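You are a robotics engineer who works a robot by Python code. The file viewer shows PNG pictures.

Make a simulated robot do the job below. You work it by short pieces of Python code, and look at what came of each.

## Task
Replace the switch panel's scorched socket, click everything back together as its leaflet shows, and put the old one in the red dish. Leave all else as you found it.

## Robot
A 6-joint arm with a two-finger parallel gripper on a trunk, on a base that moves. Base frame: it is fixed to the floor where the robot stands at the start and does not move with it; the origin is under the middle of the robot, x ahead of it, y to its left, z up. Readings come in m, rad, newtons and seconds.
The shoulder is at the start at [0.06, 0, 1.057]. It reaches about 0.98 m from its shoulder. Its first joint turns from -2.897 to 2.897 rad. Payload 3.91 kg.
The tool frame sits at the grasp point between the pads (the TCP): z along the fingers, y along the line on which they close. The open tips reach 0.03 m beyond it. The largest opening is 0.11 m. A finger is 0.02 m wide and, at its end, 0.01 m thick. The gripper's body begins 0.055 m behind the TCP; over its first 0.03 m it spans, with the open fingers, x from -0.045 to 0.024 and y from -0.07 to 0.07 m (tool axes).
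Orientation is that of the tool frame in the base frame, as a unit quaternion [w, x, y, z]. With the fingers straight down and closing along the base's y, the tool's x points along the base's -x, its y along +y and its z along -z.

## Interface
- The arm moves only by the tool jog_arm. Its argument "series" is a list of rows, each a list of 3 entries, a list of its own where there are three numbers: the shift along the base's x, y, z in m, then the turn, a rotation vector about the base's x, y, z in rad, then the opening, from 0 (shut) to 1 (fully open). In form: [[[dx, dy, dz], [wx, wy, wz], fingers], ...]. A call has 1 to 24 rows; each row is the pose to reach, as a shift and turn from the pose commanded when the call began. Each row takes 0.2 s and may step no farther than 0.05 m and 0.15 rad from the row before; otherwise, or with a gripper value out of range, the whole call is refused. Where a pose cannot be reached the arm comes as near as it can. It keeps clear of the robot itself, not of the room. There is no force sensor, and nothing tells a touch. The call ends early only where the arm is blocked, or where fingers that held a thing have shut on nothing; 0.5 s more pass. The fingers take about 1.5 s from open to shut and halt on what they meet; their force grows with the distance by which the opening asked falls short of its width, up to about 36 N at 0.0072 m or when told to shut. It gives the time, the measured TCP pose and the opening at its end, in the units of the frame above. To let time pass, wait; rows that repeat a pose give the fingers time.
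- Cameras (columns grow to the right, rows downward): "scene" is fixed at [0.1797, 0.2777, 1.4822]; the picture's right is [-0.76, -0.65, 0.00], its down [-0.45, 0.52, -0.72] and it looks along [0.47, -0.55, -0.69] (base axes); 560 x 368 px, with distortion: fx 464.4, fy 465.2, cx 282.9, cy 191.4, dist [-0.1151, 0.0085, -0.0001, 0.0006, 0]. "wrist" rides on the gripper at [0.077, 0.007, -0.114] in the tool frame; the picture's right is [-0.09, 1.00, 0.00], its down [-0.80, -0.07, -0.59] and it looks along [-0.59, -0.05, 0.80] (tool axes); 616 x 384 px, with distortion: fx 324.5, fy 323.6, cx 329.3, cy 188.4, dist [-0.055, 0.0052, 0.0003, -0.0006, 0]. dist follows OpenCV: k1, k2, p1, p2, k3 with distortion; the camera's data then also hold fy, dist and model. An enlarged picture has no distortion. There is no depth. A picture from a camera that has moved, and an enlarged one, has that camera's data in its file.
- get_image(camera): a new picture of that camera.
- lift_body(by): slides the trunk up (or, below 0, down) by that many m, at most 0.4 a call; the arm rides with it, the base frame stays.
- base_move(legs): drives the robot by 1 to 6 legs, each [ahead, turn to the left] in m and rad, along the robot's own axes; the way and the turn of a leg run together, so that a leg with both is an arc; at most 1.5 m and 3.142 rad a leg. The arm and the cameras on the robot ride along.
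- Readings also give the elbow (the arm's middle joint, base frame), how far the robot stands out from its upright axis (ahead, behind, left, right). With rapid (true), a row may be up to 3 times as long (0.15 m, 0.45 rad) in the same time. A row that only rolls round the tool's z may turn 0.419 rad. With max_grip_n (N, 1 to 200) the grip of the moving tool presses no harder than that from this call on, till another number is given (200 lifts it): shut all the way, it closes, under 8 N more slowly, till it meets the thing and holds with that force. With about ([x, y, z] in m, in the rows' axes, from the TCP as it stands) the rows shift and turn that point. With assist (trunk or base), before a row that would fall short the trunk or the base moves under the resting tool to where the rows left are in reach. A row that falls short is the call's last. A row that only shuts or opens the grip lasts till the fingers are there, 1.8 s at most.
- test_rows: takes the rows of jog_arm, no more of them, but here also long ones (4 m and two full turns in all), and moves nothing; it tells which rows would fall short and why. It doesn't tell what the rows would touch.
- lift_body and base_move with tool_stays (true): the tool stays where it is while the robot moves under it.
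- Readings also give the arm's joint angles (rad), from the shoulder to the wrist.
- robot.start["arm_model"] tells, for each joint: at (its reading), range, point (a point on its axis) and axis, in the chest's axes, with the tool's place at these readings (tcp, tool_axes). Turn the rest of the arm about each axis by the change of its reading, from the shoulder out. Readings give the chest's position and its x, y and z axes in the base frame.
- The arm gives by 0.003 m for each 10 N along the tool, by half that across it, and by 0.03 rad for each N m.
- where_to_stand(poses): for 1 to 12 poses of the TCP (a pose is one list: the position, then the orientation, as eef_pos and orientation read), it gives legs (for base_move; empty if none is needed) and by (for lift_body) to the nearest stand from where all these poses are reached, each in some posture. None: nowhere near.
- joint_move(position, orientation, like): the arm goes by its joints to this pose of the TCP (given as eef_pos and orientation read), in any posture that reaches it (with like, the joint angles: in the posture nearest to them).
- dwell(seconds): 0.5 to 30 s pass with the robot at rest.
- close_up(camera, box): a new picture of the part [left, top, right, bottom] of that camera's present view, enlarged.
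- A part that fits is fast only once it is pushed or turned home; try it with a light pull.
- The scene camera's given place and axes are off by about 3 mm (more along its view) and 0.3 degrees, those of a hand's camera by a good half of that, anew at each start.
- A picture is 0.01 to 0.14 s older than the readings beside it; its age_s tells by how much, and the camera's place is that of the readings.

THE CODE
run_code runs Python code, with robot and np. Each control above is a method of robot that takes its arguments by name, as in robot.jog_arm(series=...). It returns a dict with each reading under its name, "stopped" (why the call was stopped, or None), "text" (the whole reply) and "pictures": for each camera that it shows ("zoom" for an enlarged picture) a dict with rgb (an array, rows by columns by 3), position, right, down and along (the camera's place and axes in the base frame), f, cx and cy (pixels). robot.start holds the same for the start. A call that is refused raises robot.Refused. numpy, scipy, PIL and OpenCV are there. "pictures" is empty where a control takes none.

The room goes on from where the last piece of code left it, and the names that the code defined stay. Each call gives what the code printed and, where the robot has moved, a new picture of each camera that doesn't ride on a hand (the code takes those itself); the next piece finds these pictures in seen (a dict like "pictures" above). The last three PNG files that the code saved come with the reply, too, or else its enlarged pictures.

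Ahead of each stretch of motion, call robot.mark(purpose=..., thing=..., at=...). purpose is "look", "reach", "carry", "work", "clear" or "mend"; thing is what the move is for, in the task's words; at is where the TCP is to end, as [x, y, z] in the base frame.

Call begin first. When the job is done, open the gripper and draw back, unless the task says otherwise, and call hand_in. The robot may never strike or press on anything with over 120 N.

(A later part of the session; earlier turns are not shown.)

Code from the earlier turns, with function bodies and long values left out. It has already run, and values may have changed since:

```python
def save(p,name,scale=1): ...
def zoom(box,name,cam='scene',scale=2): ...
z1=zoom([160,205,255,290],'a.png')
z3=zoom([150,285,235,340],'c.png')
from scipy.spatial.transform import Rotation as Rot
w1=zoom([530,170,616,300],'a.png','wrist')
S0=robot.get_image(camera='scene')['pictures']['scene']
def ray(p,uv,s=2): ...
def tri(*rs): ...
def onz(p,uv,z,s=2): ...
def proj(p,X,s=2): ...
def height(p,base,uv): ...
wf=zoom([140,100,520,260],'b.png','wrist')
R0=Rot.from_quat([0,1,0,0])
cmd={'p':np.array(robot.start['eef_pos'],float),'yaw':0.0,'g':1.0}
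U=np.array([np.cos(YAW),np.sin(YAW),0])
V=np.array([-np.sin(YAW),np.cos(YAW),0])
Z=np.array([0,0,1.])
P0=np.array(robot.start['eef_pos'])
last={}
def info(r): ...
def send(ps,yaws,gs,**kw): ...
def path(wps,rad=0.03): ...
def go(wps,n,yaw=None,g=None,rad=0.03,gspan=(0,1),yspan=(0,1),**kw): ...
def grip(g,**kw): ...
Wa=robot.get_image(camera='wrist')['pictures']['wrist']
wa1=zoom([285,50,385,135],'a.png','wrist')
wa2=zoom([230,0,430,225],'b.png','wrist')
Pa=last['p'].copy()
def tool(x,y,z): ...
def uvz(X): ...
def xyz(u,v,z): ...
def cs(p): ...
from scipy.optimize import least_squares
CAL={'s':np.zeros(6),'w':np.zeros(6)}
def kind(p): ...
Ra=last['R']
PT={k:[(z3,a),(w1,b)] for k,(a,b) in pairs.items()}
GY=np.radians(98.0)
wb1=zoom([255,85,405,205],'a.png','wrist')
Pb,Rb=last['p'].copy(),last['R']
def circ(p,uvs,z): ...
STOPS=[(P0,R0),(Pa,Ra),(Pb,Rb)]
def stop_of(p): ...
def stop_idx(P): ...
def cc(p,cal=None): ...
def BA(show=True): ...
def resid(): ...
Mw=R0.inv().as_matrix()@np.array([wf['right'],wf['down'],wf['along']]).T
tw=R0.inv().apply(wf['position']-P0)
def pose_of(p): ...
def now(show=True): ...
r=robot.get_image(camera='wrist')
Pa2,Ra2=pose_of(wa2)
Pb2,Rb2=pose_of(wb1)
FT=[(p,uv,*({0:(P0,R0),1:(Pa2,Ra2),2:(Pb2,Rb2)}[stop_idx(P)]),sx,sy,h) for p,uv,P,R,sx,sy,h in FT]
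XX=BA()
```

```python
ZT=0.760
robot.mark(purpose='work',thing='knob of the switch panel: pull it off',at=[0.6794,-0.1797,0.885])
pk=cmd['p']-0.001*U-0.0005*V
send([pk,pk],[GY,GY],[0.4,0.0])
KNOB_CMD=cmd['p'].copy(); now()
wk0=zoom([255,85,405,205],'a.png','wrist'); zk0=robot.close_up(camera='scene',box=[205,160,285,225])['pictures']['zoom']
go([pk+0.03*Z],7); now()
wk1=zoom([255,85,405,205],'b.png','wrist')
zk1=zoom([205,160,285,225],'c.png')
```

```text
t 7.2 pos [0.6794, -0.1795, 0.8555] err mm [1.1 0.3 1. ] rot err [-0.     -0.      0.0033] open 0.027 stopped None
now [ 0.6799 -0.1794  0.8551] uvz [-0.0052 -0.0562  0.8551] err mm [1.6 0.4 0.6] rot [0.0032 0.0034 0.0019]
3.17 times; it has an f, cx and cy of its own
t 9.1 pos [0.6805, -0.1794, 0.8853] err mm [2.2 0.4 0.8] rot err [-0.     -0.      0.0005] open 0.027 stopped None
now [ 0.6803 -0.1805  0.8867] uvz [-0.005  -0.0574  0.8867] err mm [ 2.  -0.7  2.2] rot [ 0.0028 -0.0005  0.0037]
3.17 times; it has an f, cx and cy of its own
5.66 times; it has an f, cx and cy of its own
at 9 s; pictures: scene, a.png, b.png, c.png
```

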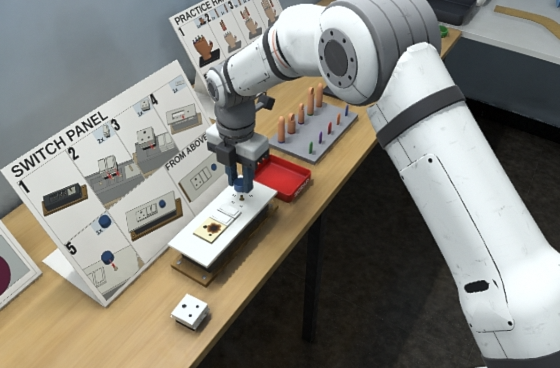

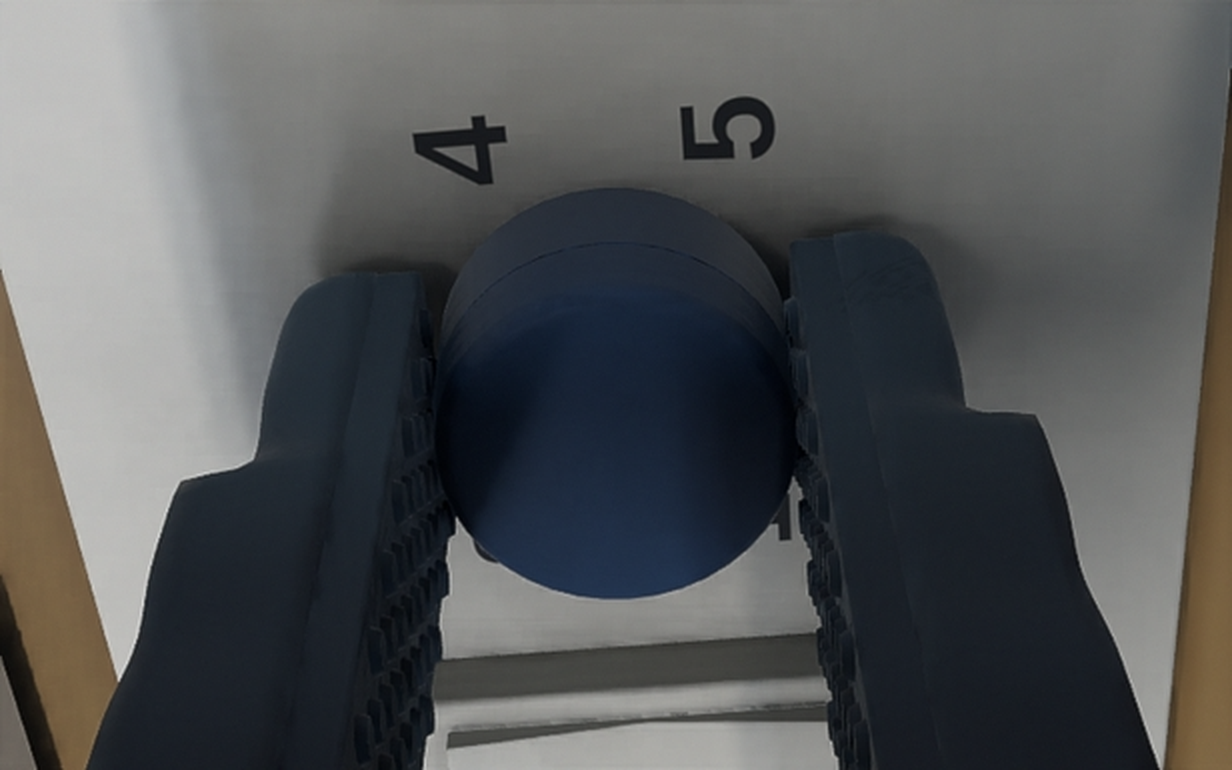

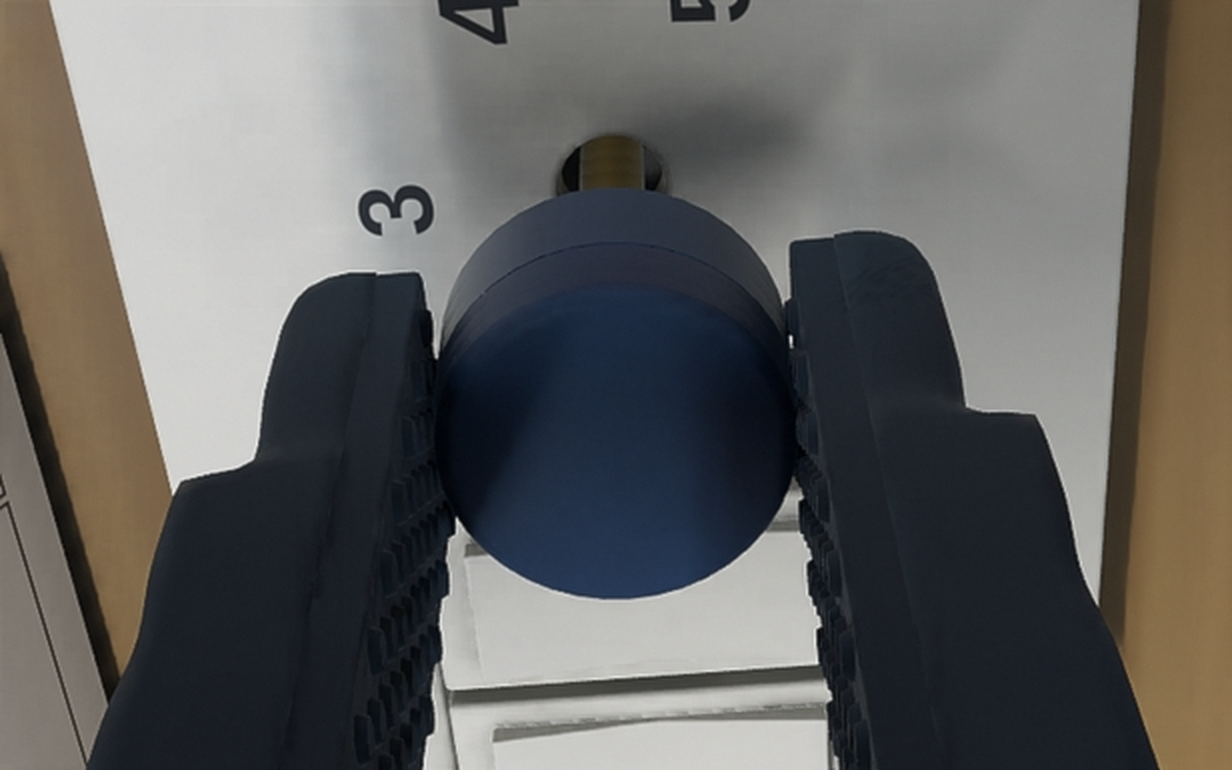

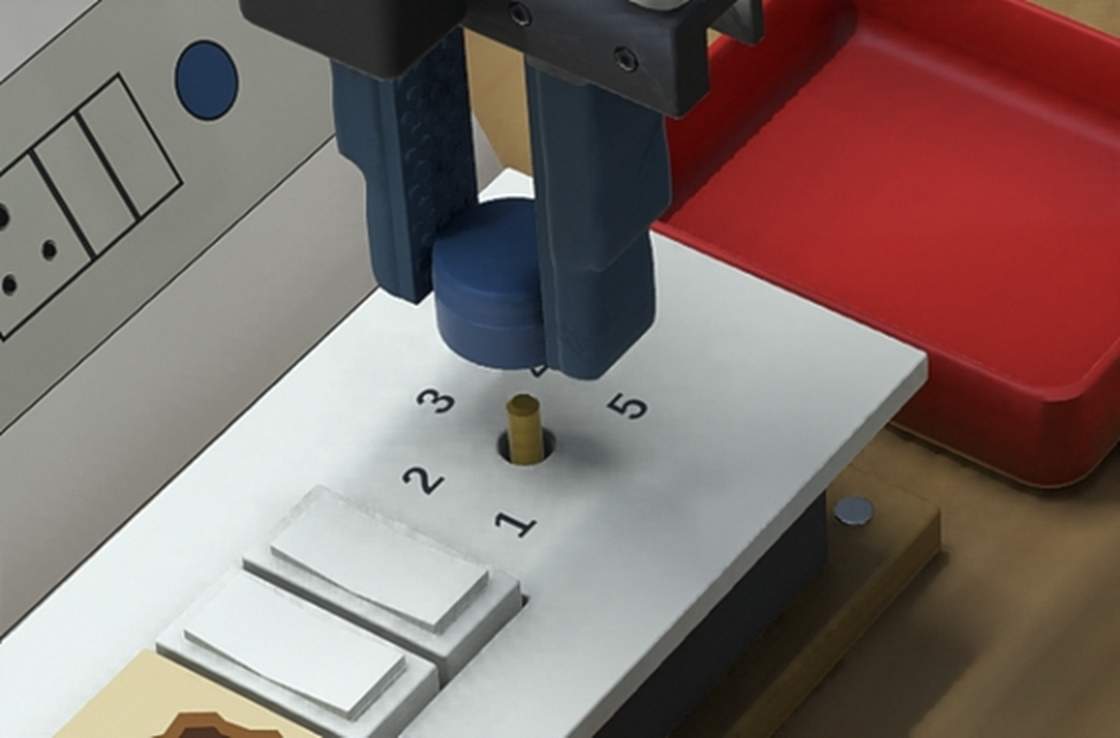

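```python
kb=height(cc(wb1),xyz(-0.0056,-0.0563-0.0136,0),(628,177));print('knob bottom',kb)
print('shaft top',height(cc(zk1),xyz(-0.0056,-0.0563,0),(523,404)), 'hole',uvz(onz(cc(zk1),(526,444),0.8208)))
wk1b=robot.close_up(camera='wrist',box=[200,0,460,225])['pictures']['zoom']
KP=xyz(0.012,0.17,KNOB_CMD[2]-(kb[2]-0.7603)-0.0005);print(KP)
robot.mark(purpose='carry',thing='knob: set it on the table for now',at=KP.tolist())
p=cmd['p']
go([p+0.01*Z,[KP[0],KP[1],0.895],KP+0.006*Z],14,rad=0.04);now()
wc=zoom([150,0,616,230],'a.png','wrist')
zc=zoom([110,240,215,335],'b.png')
```

```text
knob bottom [ 0.6802 -0.1931  0.8203]
shaft top [ 0.6794 -0.1797  0.8313] hole [-0.0054 -0.0567  0.8208]
[0.6646 0.047  0.794 ]
t 12.1 pos [0.6629, 0.0477, 0.7995] err mm [-1.7  0.7 -0.5] rot err [-0.     -0.      0.0005] open 0.027 stopped None
now [0.6645 0.0493 0.7994] uvz [0.0122 0.1723 0.7994] err mm [-0.2  2.3 -0.5] rot [0.003  0.0014 0.0025]
1.25 times; it has an f, cx and cy of its own
3.73 times; it has an f, cx and cy of its own
at 12 s; pictures: scene, a.png, b.png
```

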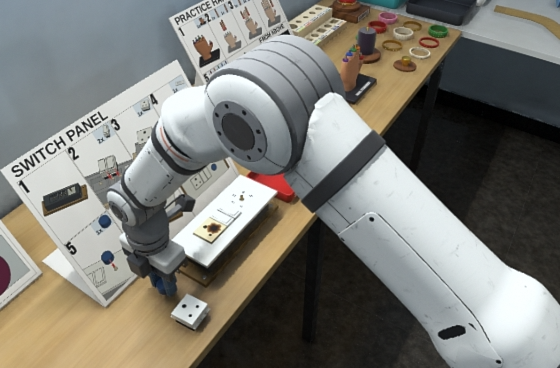

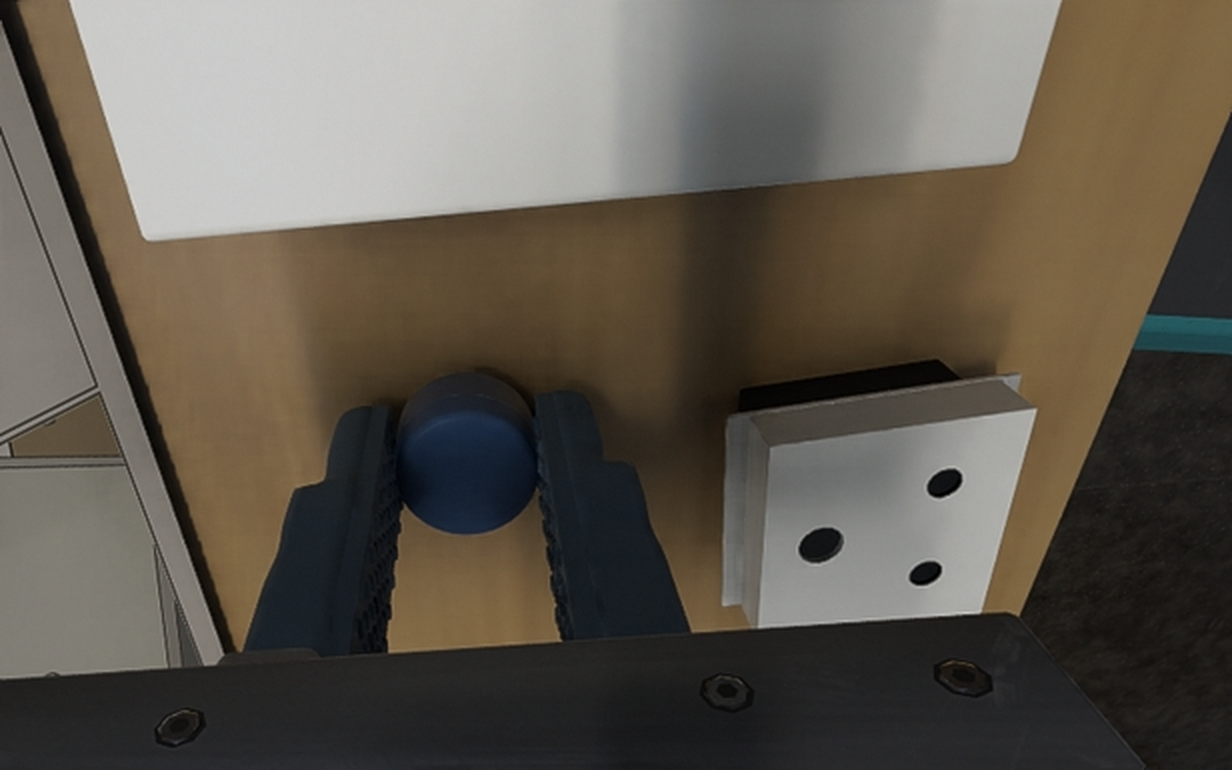

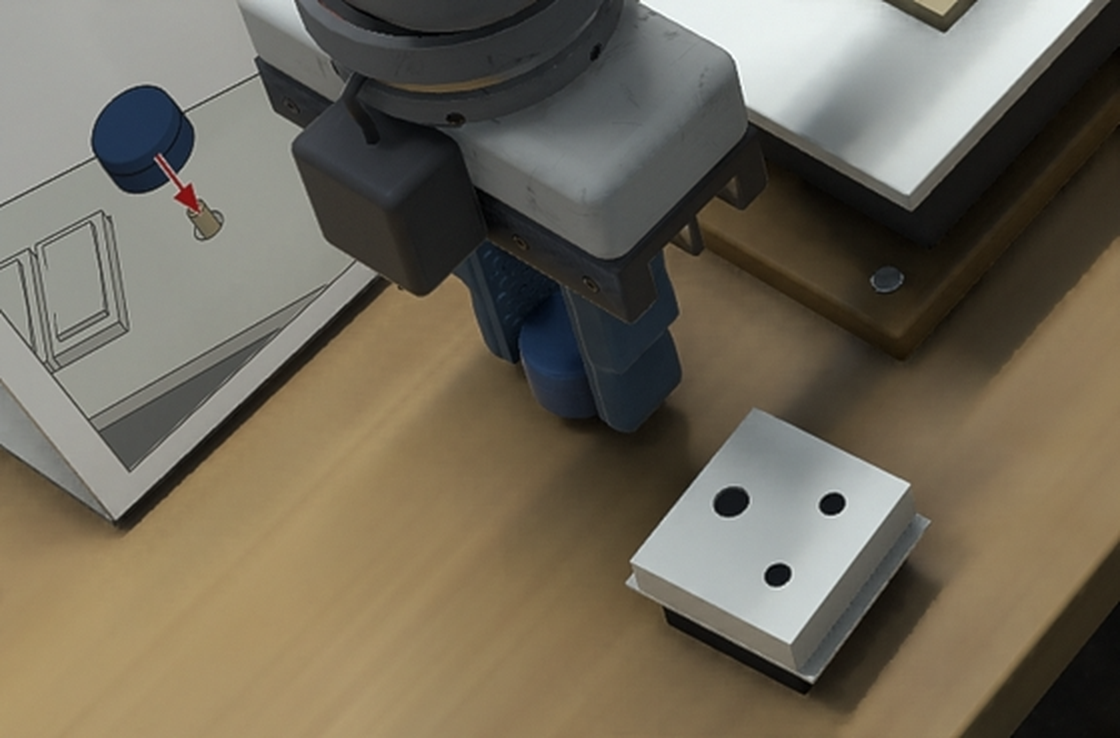

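```python
STOPS.append(pose_of(wc))
for k,uv in {'+x-y':(770,447),'-x-y':(1037,407),'big':(821,544),'h-y':(945,482),'h+y':(925,573),'fl-x-y':(1021,375)}.items(): PT[k].append((wc,uv))
PT['pl+u+v']=[(z1,(219,333)),(wc,(143,241))];PT['pl-u+v']=[(z1,(560,526)),(wc,(1017,162))]
XX=BA()
for zz in (0.759,0.760,0.761): print(uvz(onz(cc(wc),(937,360),zz)),uvz(onz(cc(wc),(740,389),zz)),uvz(onz(cc(z3),(584,609),zz)),uvz(onz(cc(z3),(349,490),zz)))
print(tri(ray(cc(wc),(937,360)),ray(cc(w1),(791,173))),tri(ray(cc(wc),(740,389)),ray(cc(w1),(765,283))))
```

```text
{'s': array([ 0.0007, -0.0012, -0.0082,  0.0006,  0.0045,  0.0037]), 'w': array([-0.0008,  0.0004, -0.0026, -0.0014,  0.0017,  0.0007]), 'd': array([[-0.0001, -0.    ,  0.0001,  0.0026, -0.001 , -0.001 ],
       [-0.0002,  0.0002, -0.0009, -0.0015,  0.    , -0.0002],
       [ 0.0007,  0.0004,  0.0007,  0.0005, -0.0011, -0.0012],
       [-0.0004, -0.0006, -0.0001,  0.0005, -0.0001,  0.0003]])} [0.0001 0.0006 0.0002] cost 18.76861002838697
+x-y [0.6112 0.0362 0.7888] [-0.0424  0.1669  0.7888]
-x-y [0.5677 0.0263 0.7885] [-0.0869  0.1633  0.7885]
-x+y [0.5575 0.072  0.7888] [-0.0904  0.21    0.7888]
+x+y [0.6012 0.0818 0.789 ] [-0.0459  0.2135  0.789 ]
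big [0.5956 0.0565 0.7886] [-0.055   0.1893  0.7886]
h-y [0.5774 0.0417 0.7885] [-0.0751  0.1772  0.7885]
h+y [0.5728 0.0623 0.7886] [-0.0767  0.1983  0.7886]
fl-x+y [0.5537 0.0711 0.7766] [-0.0944  0.2097  0.7766]
fl-x-y [0.5637 0.0257 0.7761] [-0.0909  0.1633  0.7761]
bot-x+y [0.5606 0.0698 0.76  ] [-0.0877  0.2074  0.76  ]
gold [ 0.7562 -1.0049  0.7877] [-0.0474 -0.8841  0.7877]
5 [ 0.6723 -0.1984  0.8212] [-0.0154 -0.0739  0.8212]
knob [ 0.6797 -0.1796  0.8379] [-0.0054 -0.0564  0.8379]
2 [ 0.6873 -0.1605  0.8214] [ 0.0049 -0.0386  0.8214]
obig [ 0.6772 -0.0757  0.8258] [0.0069 0.0468 0.8258]
corner [ 0.7354 -0.2315  0.8207] [ 0.0423 -0.1157  0.8207]
sock-u-v [ 0.6463 -0.1041  0.8255] [-0.0277  0.0231  0.8255]
sock+u-v [ 0.6908 -0.0982  0.825 ] [0.0172 0.0225 0.825 ]
window [ 0.6522 -0.1525  0.8207] [-0.0288 -0.0257  0.8207]
3 [ 0.7    -0.1763  0.8206] [ 0.0152 -0.0561  0.8206]
4a [ 0.69   -0.1926  0.8201] [ 0.0029 -0.0707  0.8201]
window2 [ 0.6988 -0.146   0.8206] [ 0.0183 -0.0259  0.8206]
pl+u+v [ 0.7031 -0.0028  0.8215] [0.043  0.1153 0.8215]
pl-u+v [ 0.6088 -0.0158  0.8204] [-0.0522  0.1159  0.8204]
[-0.0847  0.1671  0.759 ] [-0.0455  0.1699  0.759 ] [-0.0872  0.2071  0.759 ] [-0.0482  0.2105  0.759 ]
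[-0.0841  0.1666  0.76  ] [-0.0452  0.1695  0.76  ] [-0.0877  0.2074  0.76  ] [-0.0487  0.2109  0.76  ]
[-0.0835  0.1661  0.761 ] [-0.0449  0.169   0.761 ] [-0.0881  0.2078  0.761 ] [-0.0492  0.2112  0.761 ]
(array([0.57  , 0.0298, 0.7597]), np.float64(0.00024034003349067014)) (array([0.6081, 0.0383, 0.7598]), np.float64(5.5167005778435566e-05))
at 12 s; pictures: none, as the robot has not moved
```

```python
go([KP],3);now()
wk2=robot.close_up(camera='wrist',box=[255,85,405,205])['pictures']['zoom']
robot.mark(purpose='clear',thing='knob',at=(KP+0.09*Z).tolist())
grip(0.40)
wk3=zoom([255,85,405,205],'a.png','wrist')
PL=xyz(-0.0052,-0.004,0.845)
robot.mark(purpose='reach',thing='cover plate of the switch panel',at=PL.tolist())
go([[KP[0],KP[1],0.895],[PL[0],PL[1],0.895],PL+0.016*Z],13,g=1.0,gspan=(0.3,0.75),rad=0.035);now()
wd=zoom([140,0,520,230],'b.png','wrist')
zd=zoom([165,160,290,280],'c.png')
```

```text
t 13.0 pos [0.6655, 0.0487, 0.7936] err mm [ 0.9  1.7 -0.4] rot err [0.0013 0.0015 0.0005] open 0.027 stopped None
now [0.6645 0.0486 0.7945] uvz [0.0121 0.1716 0.7945] err mm [-0.1  1.6  0.5] rot [0.0019 0.0021 0.0032]
t 13.8 pos [0.6657, 0.0481, 0.7954] err mm [1.1 1.1 1.4] rot err [-0.     -0.      0.0005] open 0.0438 stopped None
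3.17 times; it has an f, cx and cy of its own
t 16.8 pos [0.6739, -0.1263, 0.8618] err mm [1.5 1.4 0.8] rot err [0.0041 0.0017 0.0033] open 0.1101 stopped None
now [ 0.6727 -0.1259  0.8602] uvz [-0.0046 -0.0022  0.8602] err mm [ 0.3  1.8 -0.8] rot [0.0036 0.0024 0.0051]
1.56 times; it has an f, cx and cy of its own
3.05 times; it has an f, cx and cy of its own
at 17 s; pictures: scene, a.png, b.png, c.png
```

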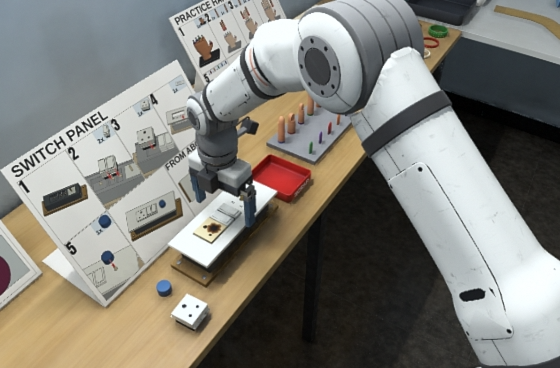

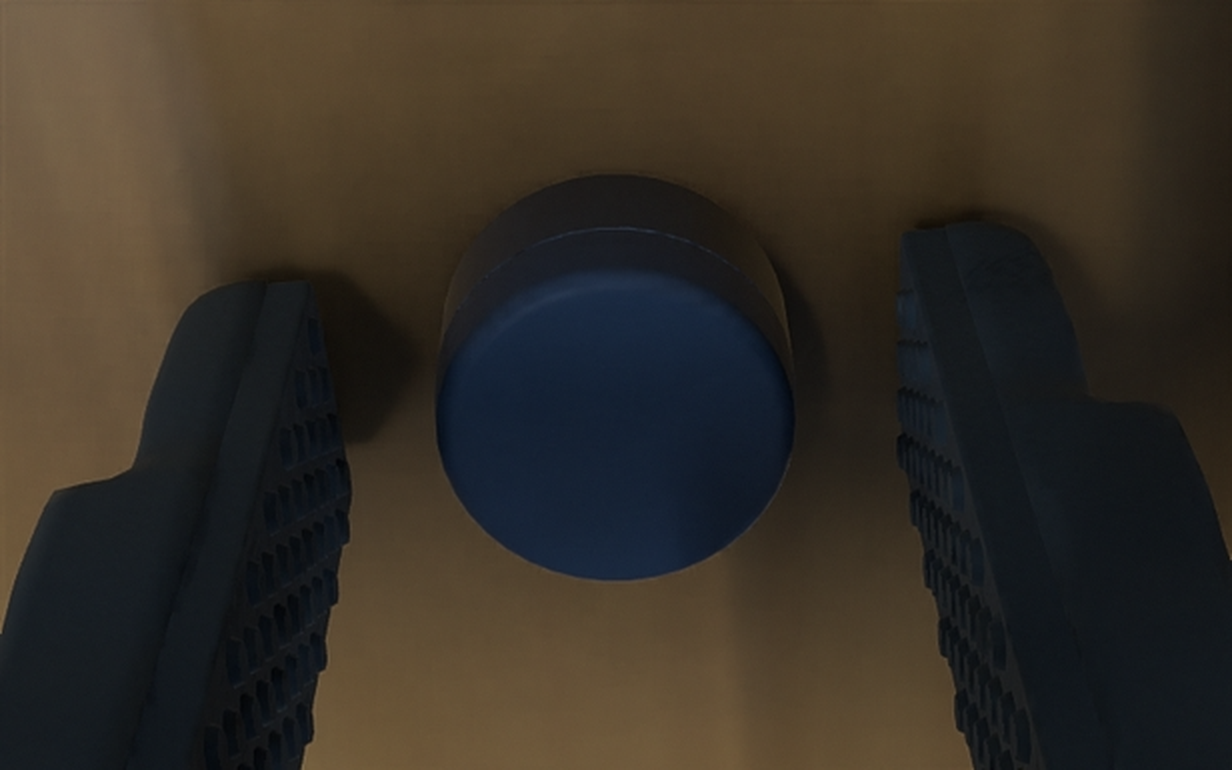

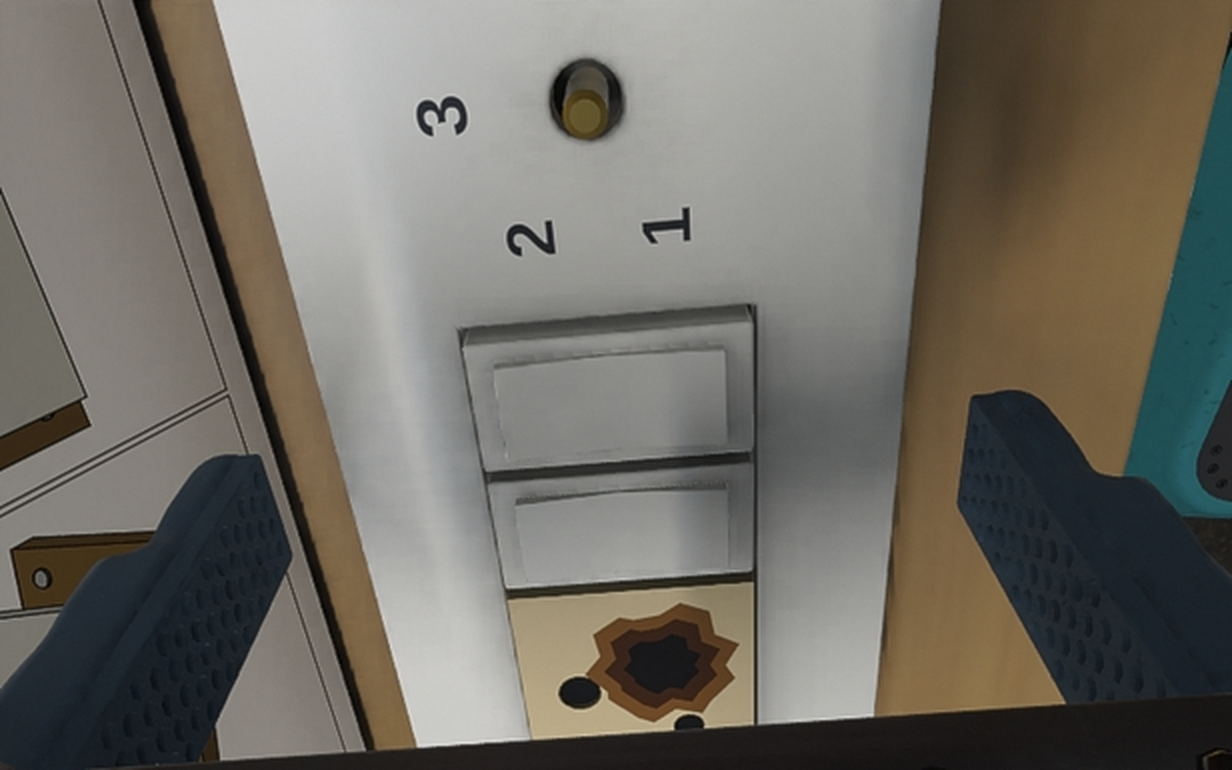

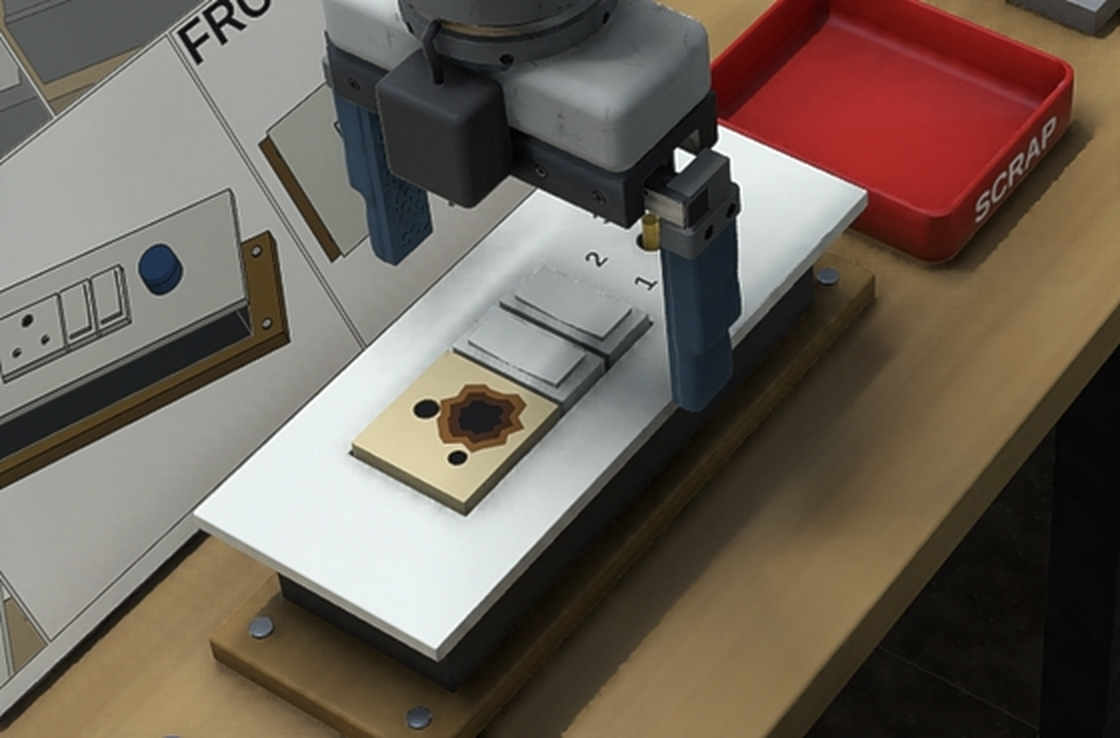

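```python
def tcam(p):
    x=CAL['w'];q=dict(p);q['position']=tw+Mw@x[:3];M=Mw@Rot.from_rotvec(x[3:]).as_matrix();q['right'],q['down'],q['along']=M.T;return q
def tz(p,uv,z): return onz(tcam(p),uv,z)
from scipy.ndimage import map_coordinates,gaussian_filter
def edge(p,a,b,w=7,n=25,ch=None):
    im=p['rgb'].astype(float);im=im.mean(2) if ch is None else im@np.array(ch,float)
    im=gaussian_filter(im,0.6)
    a=np.array(a,float);b=np.array(b,float);d=(b-a)/np.linalg.norm(b-a);nn=np.array([-d[1],d[0]]);out=[]
    ss=np.arange(-w,w+.01,0.25)
    for t in np.linspace(0,1,n):
        q=a+t*(b-a)+ss[:,None]*nn;qq=(q+0.5)/2-0.5
        v=map_coordinates(im,[qq[:,1],qq[:,0]],order=3,mode='nearest');g=np.abs(np.gradient(v));out.append(q[np.argmax(g)])
    out=np.array(out);t=(out-a)@d;e=(out-a)@nn;k=np.ones(len(t),bool)
    for _ in range(3):
        c=np.polyfit(t[k],e[k],1);r=np.abs(e-np.polyval(c,t));k=r<max(0.5,2*np.median(r))
    L=np.linalg.norm(b-a)
    return a+nn*c[1],b+nn*np.polyval(c,L)
eL=edge(wd,(216,10),(412,738),ch=[0,0,1]);eR=edge(wd,(940,10),(876,708),ch=[0,0,1]);print(eL,eR)
for z in (0.039,0.040,0.041):
    L=[tz(wd,q,z) for q in eL];R_=[tz(wd,q,z) for q in eR];print(z,L,R_)
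STOPS.append(pose_of(wd))
for k,uv in {'3':(442,115),'2':(531,238),'window':(757,304),'window2':(457,328),'obig':(580,692),'sock-u-v':(753,582),'sock+u-v':(509,599)}.items(): PT[k].append((wd,uv))
PT['shaft']=[(wd,(585,118)),(zk1,(523,404))]
XX=BA(False)
for k in ['3','2','5','window','window2','obig','sock-u-v','sock+u-v','shaft','big']: print(k,uvz(XX[k]))
```

```text
(array([215.1694,  10.2236]), array([414.2641, 737.3904])) (array([939.2789,   9.9339]), array([874.1652, 707.8318]))
0.039 [array([ 0.0689, -0.0468,  0.039 ]), array([-0.0612, -0.0471,  0.039 ])] [array([0.0606, 0.0482, 0.039 ]), array([-0.0614,  0.0476,  0.039 ])]
0.04 [array([ 0.0689, -0.0471,  0.04  ]), array([-0.0621, -0.0474,  0.04  ])] [array([0.0605, 0.0485, 0.04  ]), array([-0.0623,  0.0479,  0.04  ])]
0.041 [array([ 0.0688, -0.0475,  0.041 ]), array([-0.063 , -0.0478,  0.041 ])] [array([0.0604, 0.0487, 0.041 ]), array([-0.0632,  0.0481,  0.041 ])]
{'s': array([ 0.0007, -0.0011, -0.0082,  0.0007,  0.0044,  0.0034]), 'w': array([-0.0008,  0.0004, -0.0027, -0.0014,  0.0017,  0.0007]), 'd': array([[-0.0001, -0.    ,  0.0001,  0.0025, -0.0008, -0.0008],
       [-0.0002,  0.0003, -0.0009, -0.0015,  0.0001,  0.0004],
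       [ 0.0006,  0.0005,  0.0007,  0.0006, -0.0012, -0.0012],
       [-0.0004, -0.0006, -0.0001,  0.0005, -0.0001,  0.0002],
       [ 0.0002, -0.0002,  0.0002,  0.0002,  0.0001, -0.0008]])} [0.0001 0.0006 0.0002] cost 28.267806294035463
3 [ 0.015  -0.0562  0.8209]
2 [ 0.0048 -0.0387  0.8214]
5 [-0.0155 -0.0739  0.8211]
window [-0.0288 -0.0256  0.8207]
window2 [ 0.0182 -0.026   0.8209]
obig [0.0066 0.0467 0.8255]
sock-u-v [-0.0276  0.0233  0.8254]
sock+u-v [0.017  0.0229 0.8252]
shaft [-0.0053 -0.0559  0.8313]
big [-0.0551  0.1894  0.7885]
at 17 s; pictures: none, as the robot has not moved
```

```python
GYK=GY; GY=GY-0.0035
PL=PL-0.0004*U
go([PL],4,yaw=GY)
robot.mark(purpose='work',thing='cover plate: pull it off',at=(PL+0.03*Z).tolist())
grip(0.0);now()
WBOX=[140,0,520,230]
wp0=zoom(WBOX,'a.png','wrist');zp0=robot.close_up(camera='scene',box=[165,160,290,280])['pictures']['zoom']
go([PL+0.03*Z],8);now()
wp1=zoom(WBOX,'b.png','wrist')
zp1=zoom([165,160,290,280],'c.png')
```

```text
t 18.0 pos [0.6719, -0.1276, 0.8459] err mm [-0.1  0.2  0.9] rot err [ 0.0041  0.0017 -0.0017] open 0.1101 stopped None
t 19.1 pos [0.6716, -0.1276, 0.8454] err mm [-0.4  0.2  0.4] rot err [ 0.0026  0.003  -0.0017] open 0.0952 stopped None
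now [ 0.6722 -0.127   0.8459] uvz [-0.0053 -0.0033  0.8459] err mm [0.2 0.8 0.9] rot [ 0.0013  0.0034 -0.0012]
1.56 times; it has an f, cx and cy of its own
t 21.0 pos [0.6738, -0.1284, 0.8756] err mm [ 1.8 -0.6  0.6] rot err [-0.0017  0.0041 -0.0017] open 0.0952 stopped None
now [ 0.6716 -0.1277  0.8746] uvz [-0.006  -0.0039  0.8746] err mm [-0.4  0.1 -0.4] rot [ 0.0013  0.0059 -0.0017]
1.56 times; it has an f, cx and cy of its own
3.05 times; it has an f, cx and cy of its own
at 21 s; pictures: scene, a.png, b.png, c.png
```

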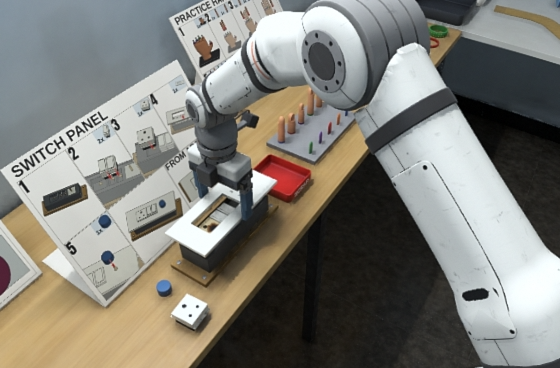

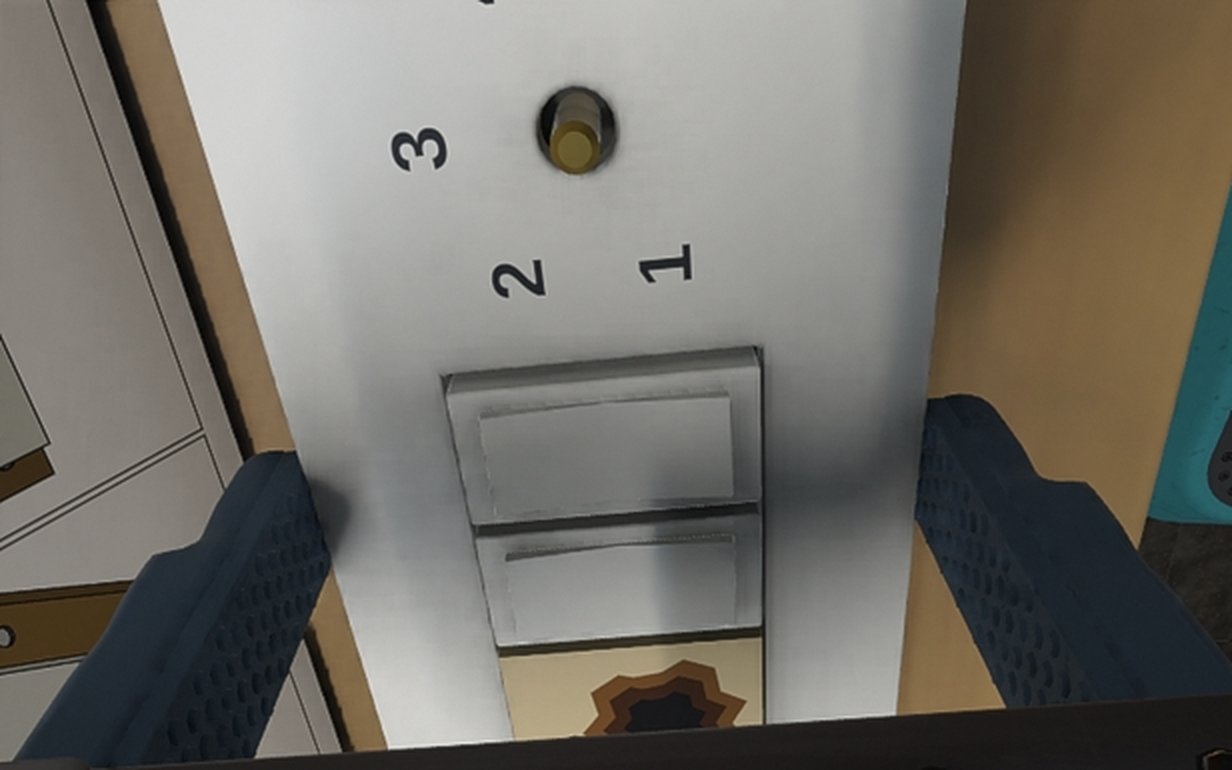

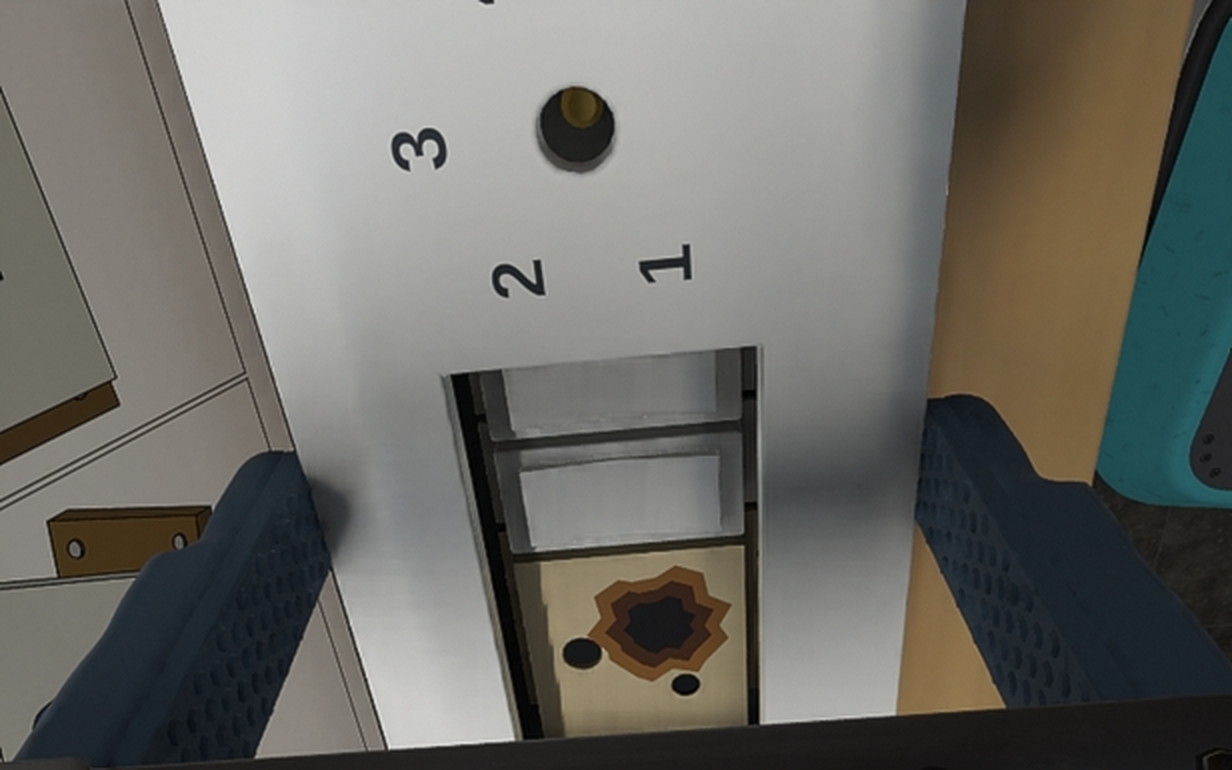

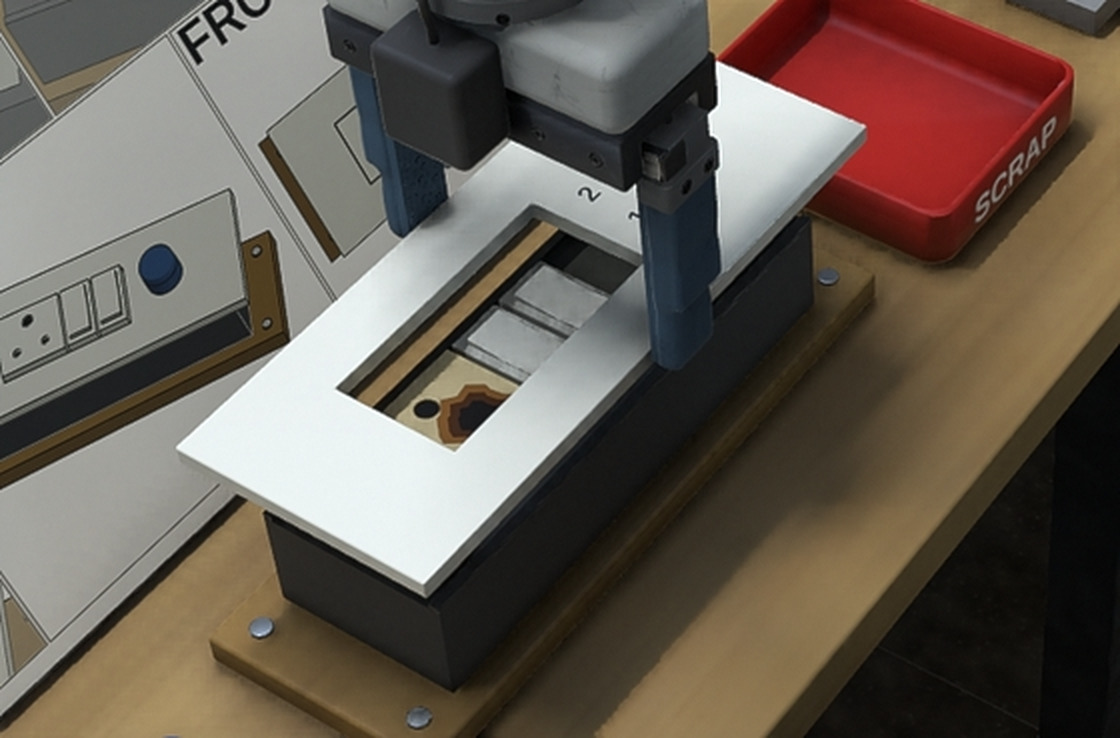

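```python
for uv in [(1231,0),(1231,200),(1231,400),(1231,600),(1231,769)]: print(uvz(onz(cc(w1),uv,ZT)))
for uv in [(0,367),(50,367),(100,367),(150,367),(195,367)]: print(uvz(onz(cc(S0),uv,ZT,1)),uvz(onz(cc(S0),uv,0.84,1)))
```

```text
[-0.1175  0.2532  0.76  ]
[-0.0488  0.2784  0.76  ]
[0.0326 0.3081 0.76  ]
[0.1307 0.3439 0.76  ]
[0.2307 0.3805 0.76  ]
[0.1463 0.4513 0.76  ] [0.0821 0.4535 0.84  ]
[0.0728 0.3985 0.76  ] [0.0167 0.4065 0.84  ]
[0.0012 0.3484 0.76  ] [-0.047   0.3619  0.84  ]
[-0.0691  0.3003  0.76  ] [-0.1097  0.3191  0.84  ]
[-0.1318  0.2585  0.76  ] [-0.1655  0.2819  0.84  ]
at 21 s; pictures: none, as the robot has not moved
```

```python
PP=xyz(0.0,0.345,0.7903)
robot.mark(purpose='carry',thing='cover plate: lay it on the table for now',at=PP.tolist())
go([cmd['p']+0.006*Z,[PP[0],PP[1],0.881],[PP[0],PP[1],0.865]],14,rad=0.04)
p=now();save(p,'a.png',2)
zs=zoom([165,170,285,280],'b.png')
zs2=zoom([180,195,255,255],'c.png')
```

```text
t 24.1 pos [0.6277, 0.2182, 0.8648] err mm [-0.1 -0.3 -0.2] rot err [-0.0017  0.0041 -0.0017] open 0.0952 stopped None
now [0.6287 0.2173 0.8659] uvz [0.0007 0.3437 0.8659] err mm [ 0.9 -1.2  0.9] rot [ 0.0026  0.0059 -0.001 ]
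3.32 times; it has an f, cx and cy of its own
6.11 times; it has an f, cx and cy of its own
at 24 s; pictures: scene, a.png, b.png, c.png
```

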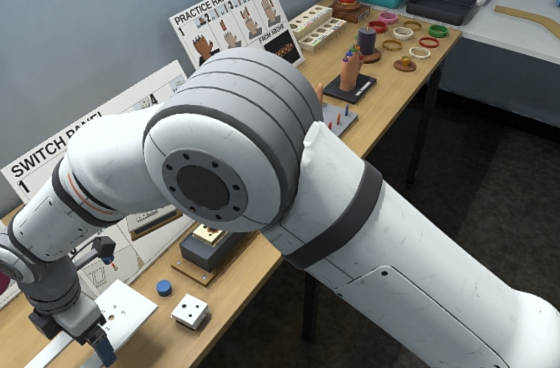

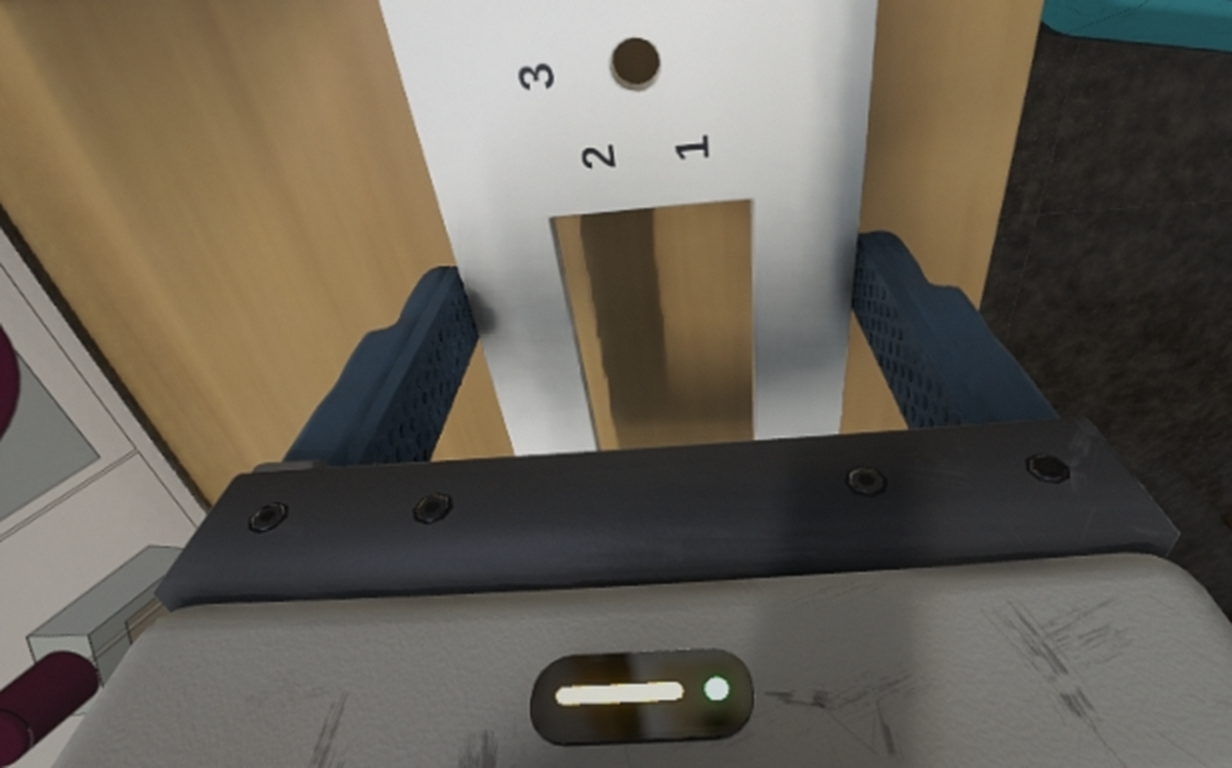

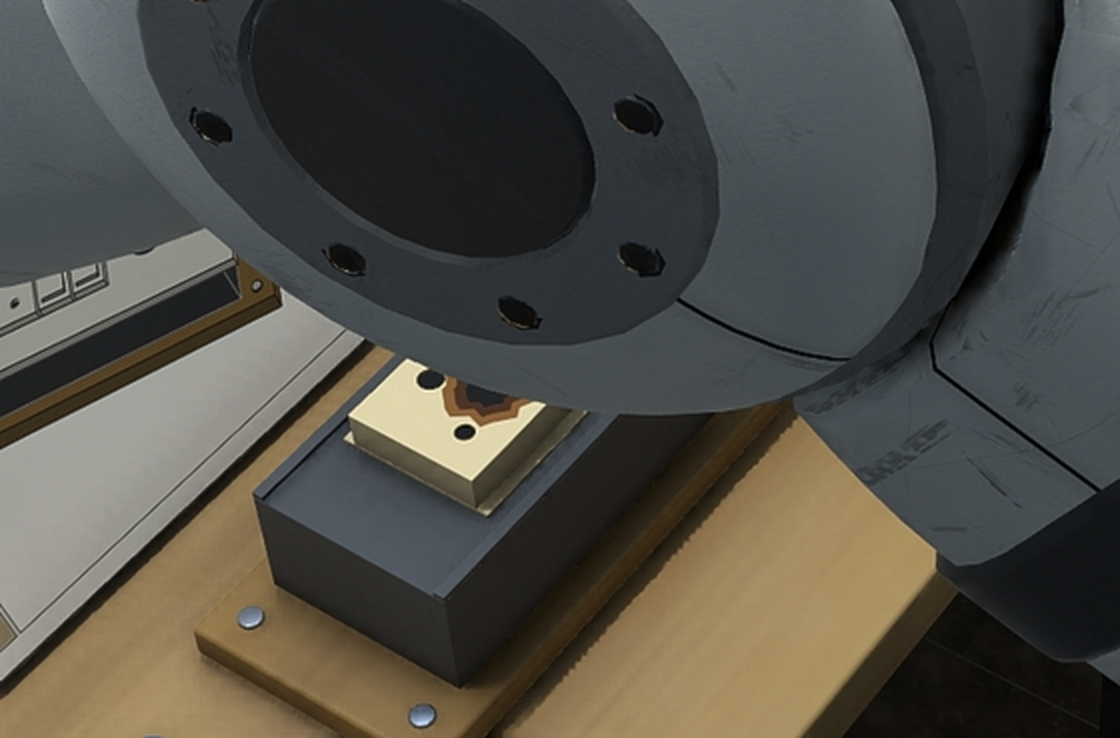

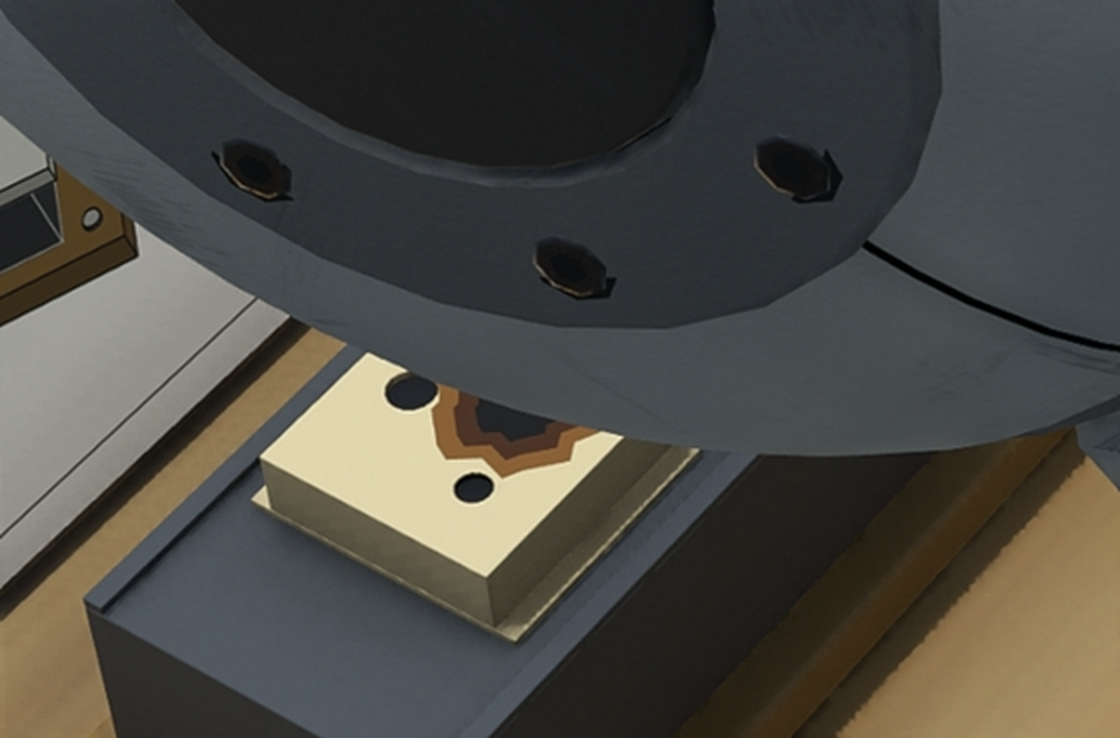

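```python
PP[2]=0.7893
go([PP],8);now()
wp2=robot.close_up(camera='wrist',box=WBOX)['pictures']['zoom']
robot.mark(purpose='clear',thing='cover plate',at=(PP+0.08*Z).tolist())
grip(1.0)
wp3=zoom(WBOX,'a.png','wrist')
SO=xyz(-0.0056,0.0463,0.847)
robot.mark(purpose='reach',thing='scorched socket',at=SO.tolist())
go([[PP[0],PP[1],0.89],[SO[0],SO[1],0.89],SO+0.018*Z],14,g=0.6,gspan=(0.35,0.8),rad=0.04);now()
SBOX=[230,60,430,225]
we=zoom(SBOX,'b.png','wrist')
ze=zoom([175,175,275,265],'c.png')
```

```text
t 25.9 pos [0.6282, 0.2182, 0.791] err mm [ 0.4 -0.3  1.7] rot err [-0.0002  0.0028 -0.0017] open 0.0952 stopped None
now [0.6285 0.2177 0.7909] uvz [0.0005 0.3441 0.7909] err mm [ 0.7 -0.8  1.6] rot [ 0.0017  0.0037 -0.0025]
t 26.7 pos [0.6283, 0.2181, 0.7903] err mm [ 0.5 -0.4  1. ] rot err [-0.0002  0.0028 -0.0017] open 0.1099 stopped None
1.56 times; it has an f, cx and cy of its own
t 29.9 pos [0.6659, -0.0773, 0.865] err mm [1.  0.7 0. ] rot err [-0.     -0.     -0.0017] open 0.0674 stopped None
now [ 0.666  -0.0774  0.8652] uvz [-0.0044  0.0467  0.8652] err mm [1.1 0.6 0.2] rot [0.0012 0.0007 0.0004]
2.30 times; it has an f, cx and cy of its own
4.07 times; it has an f, cx and cy of its own
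at 30 s; pictures: scene, a.png, b.png, c.png
```

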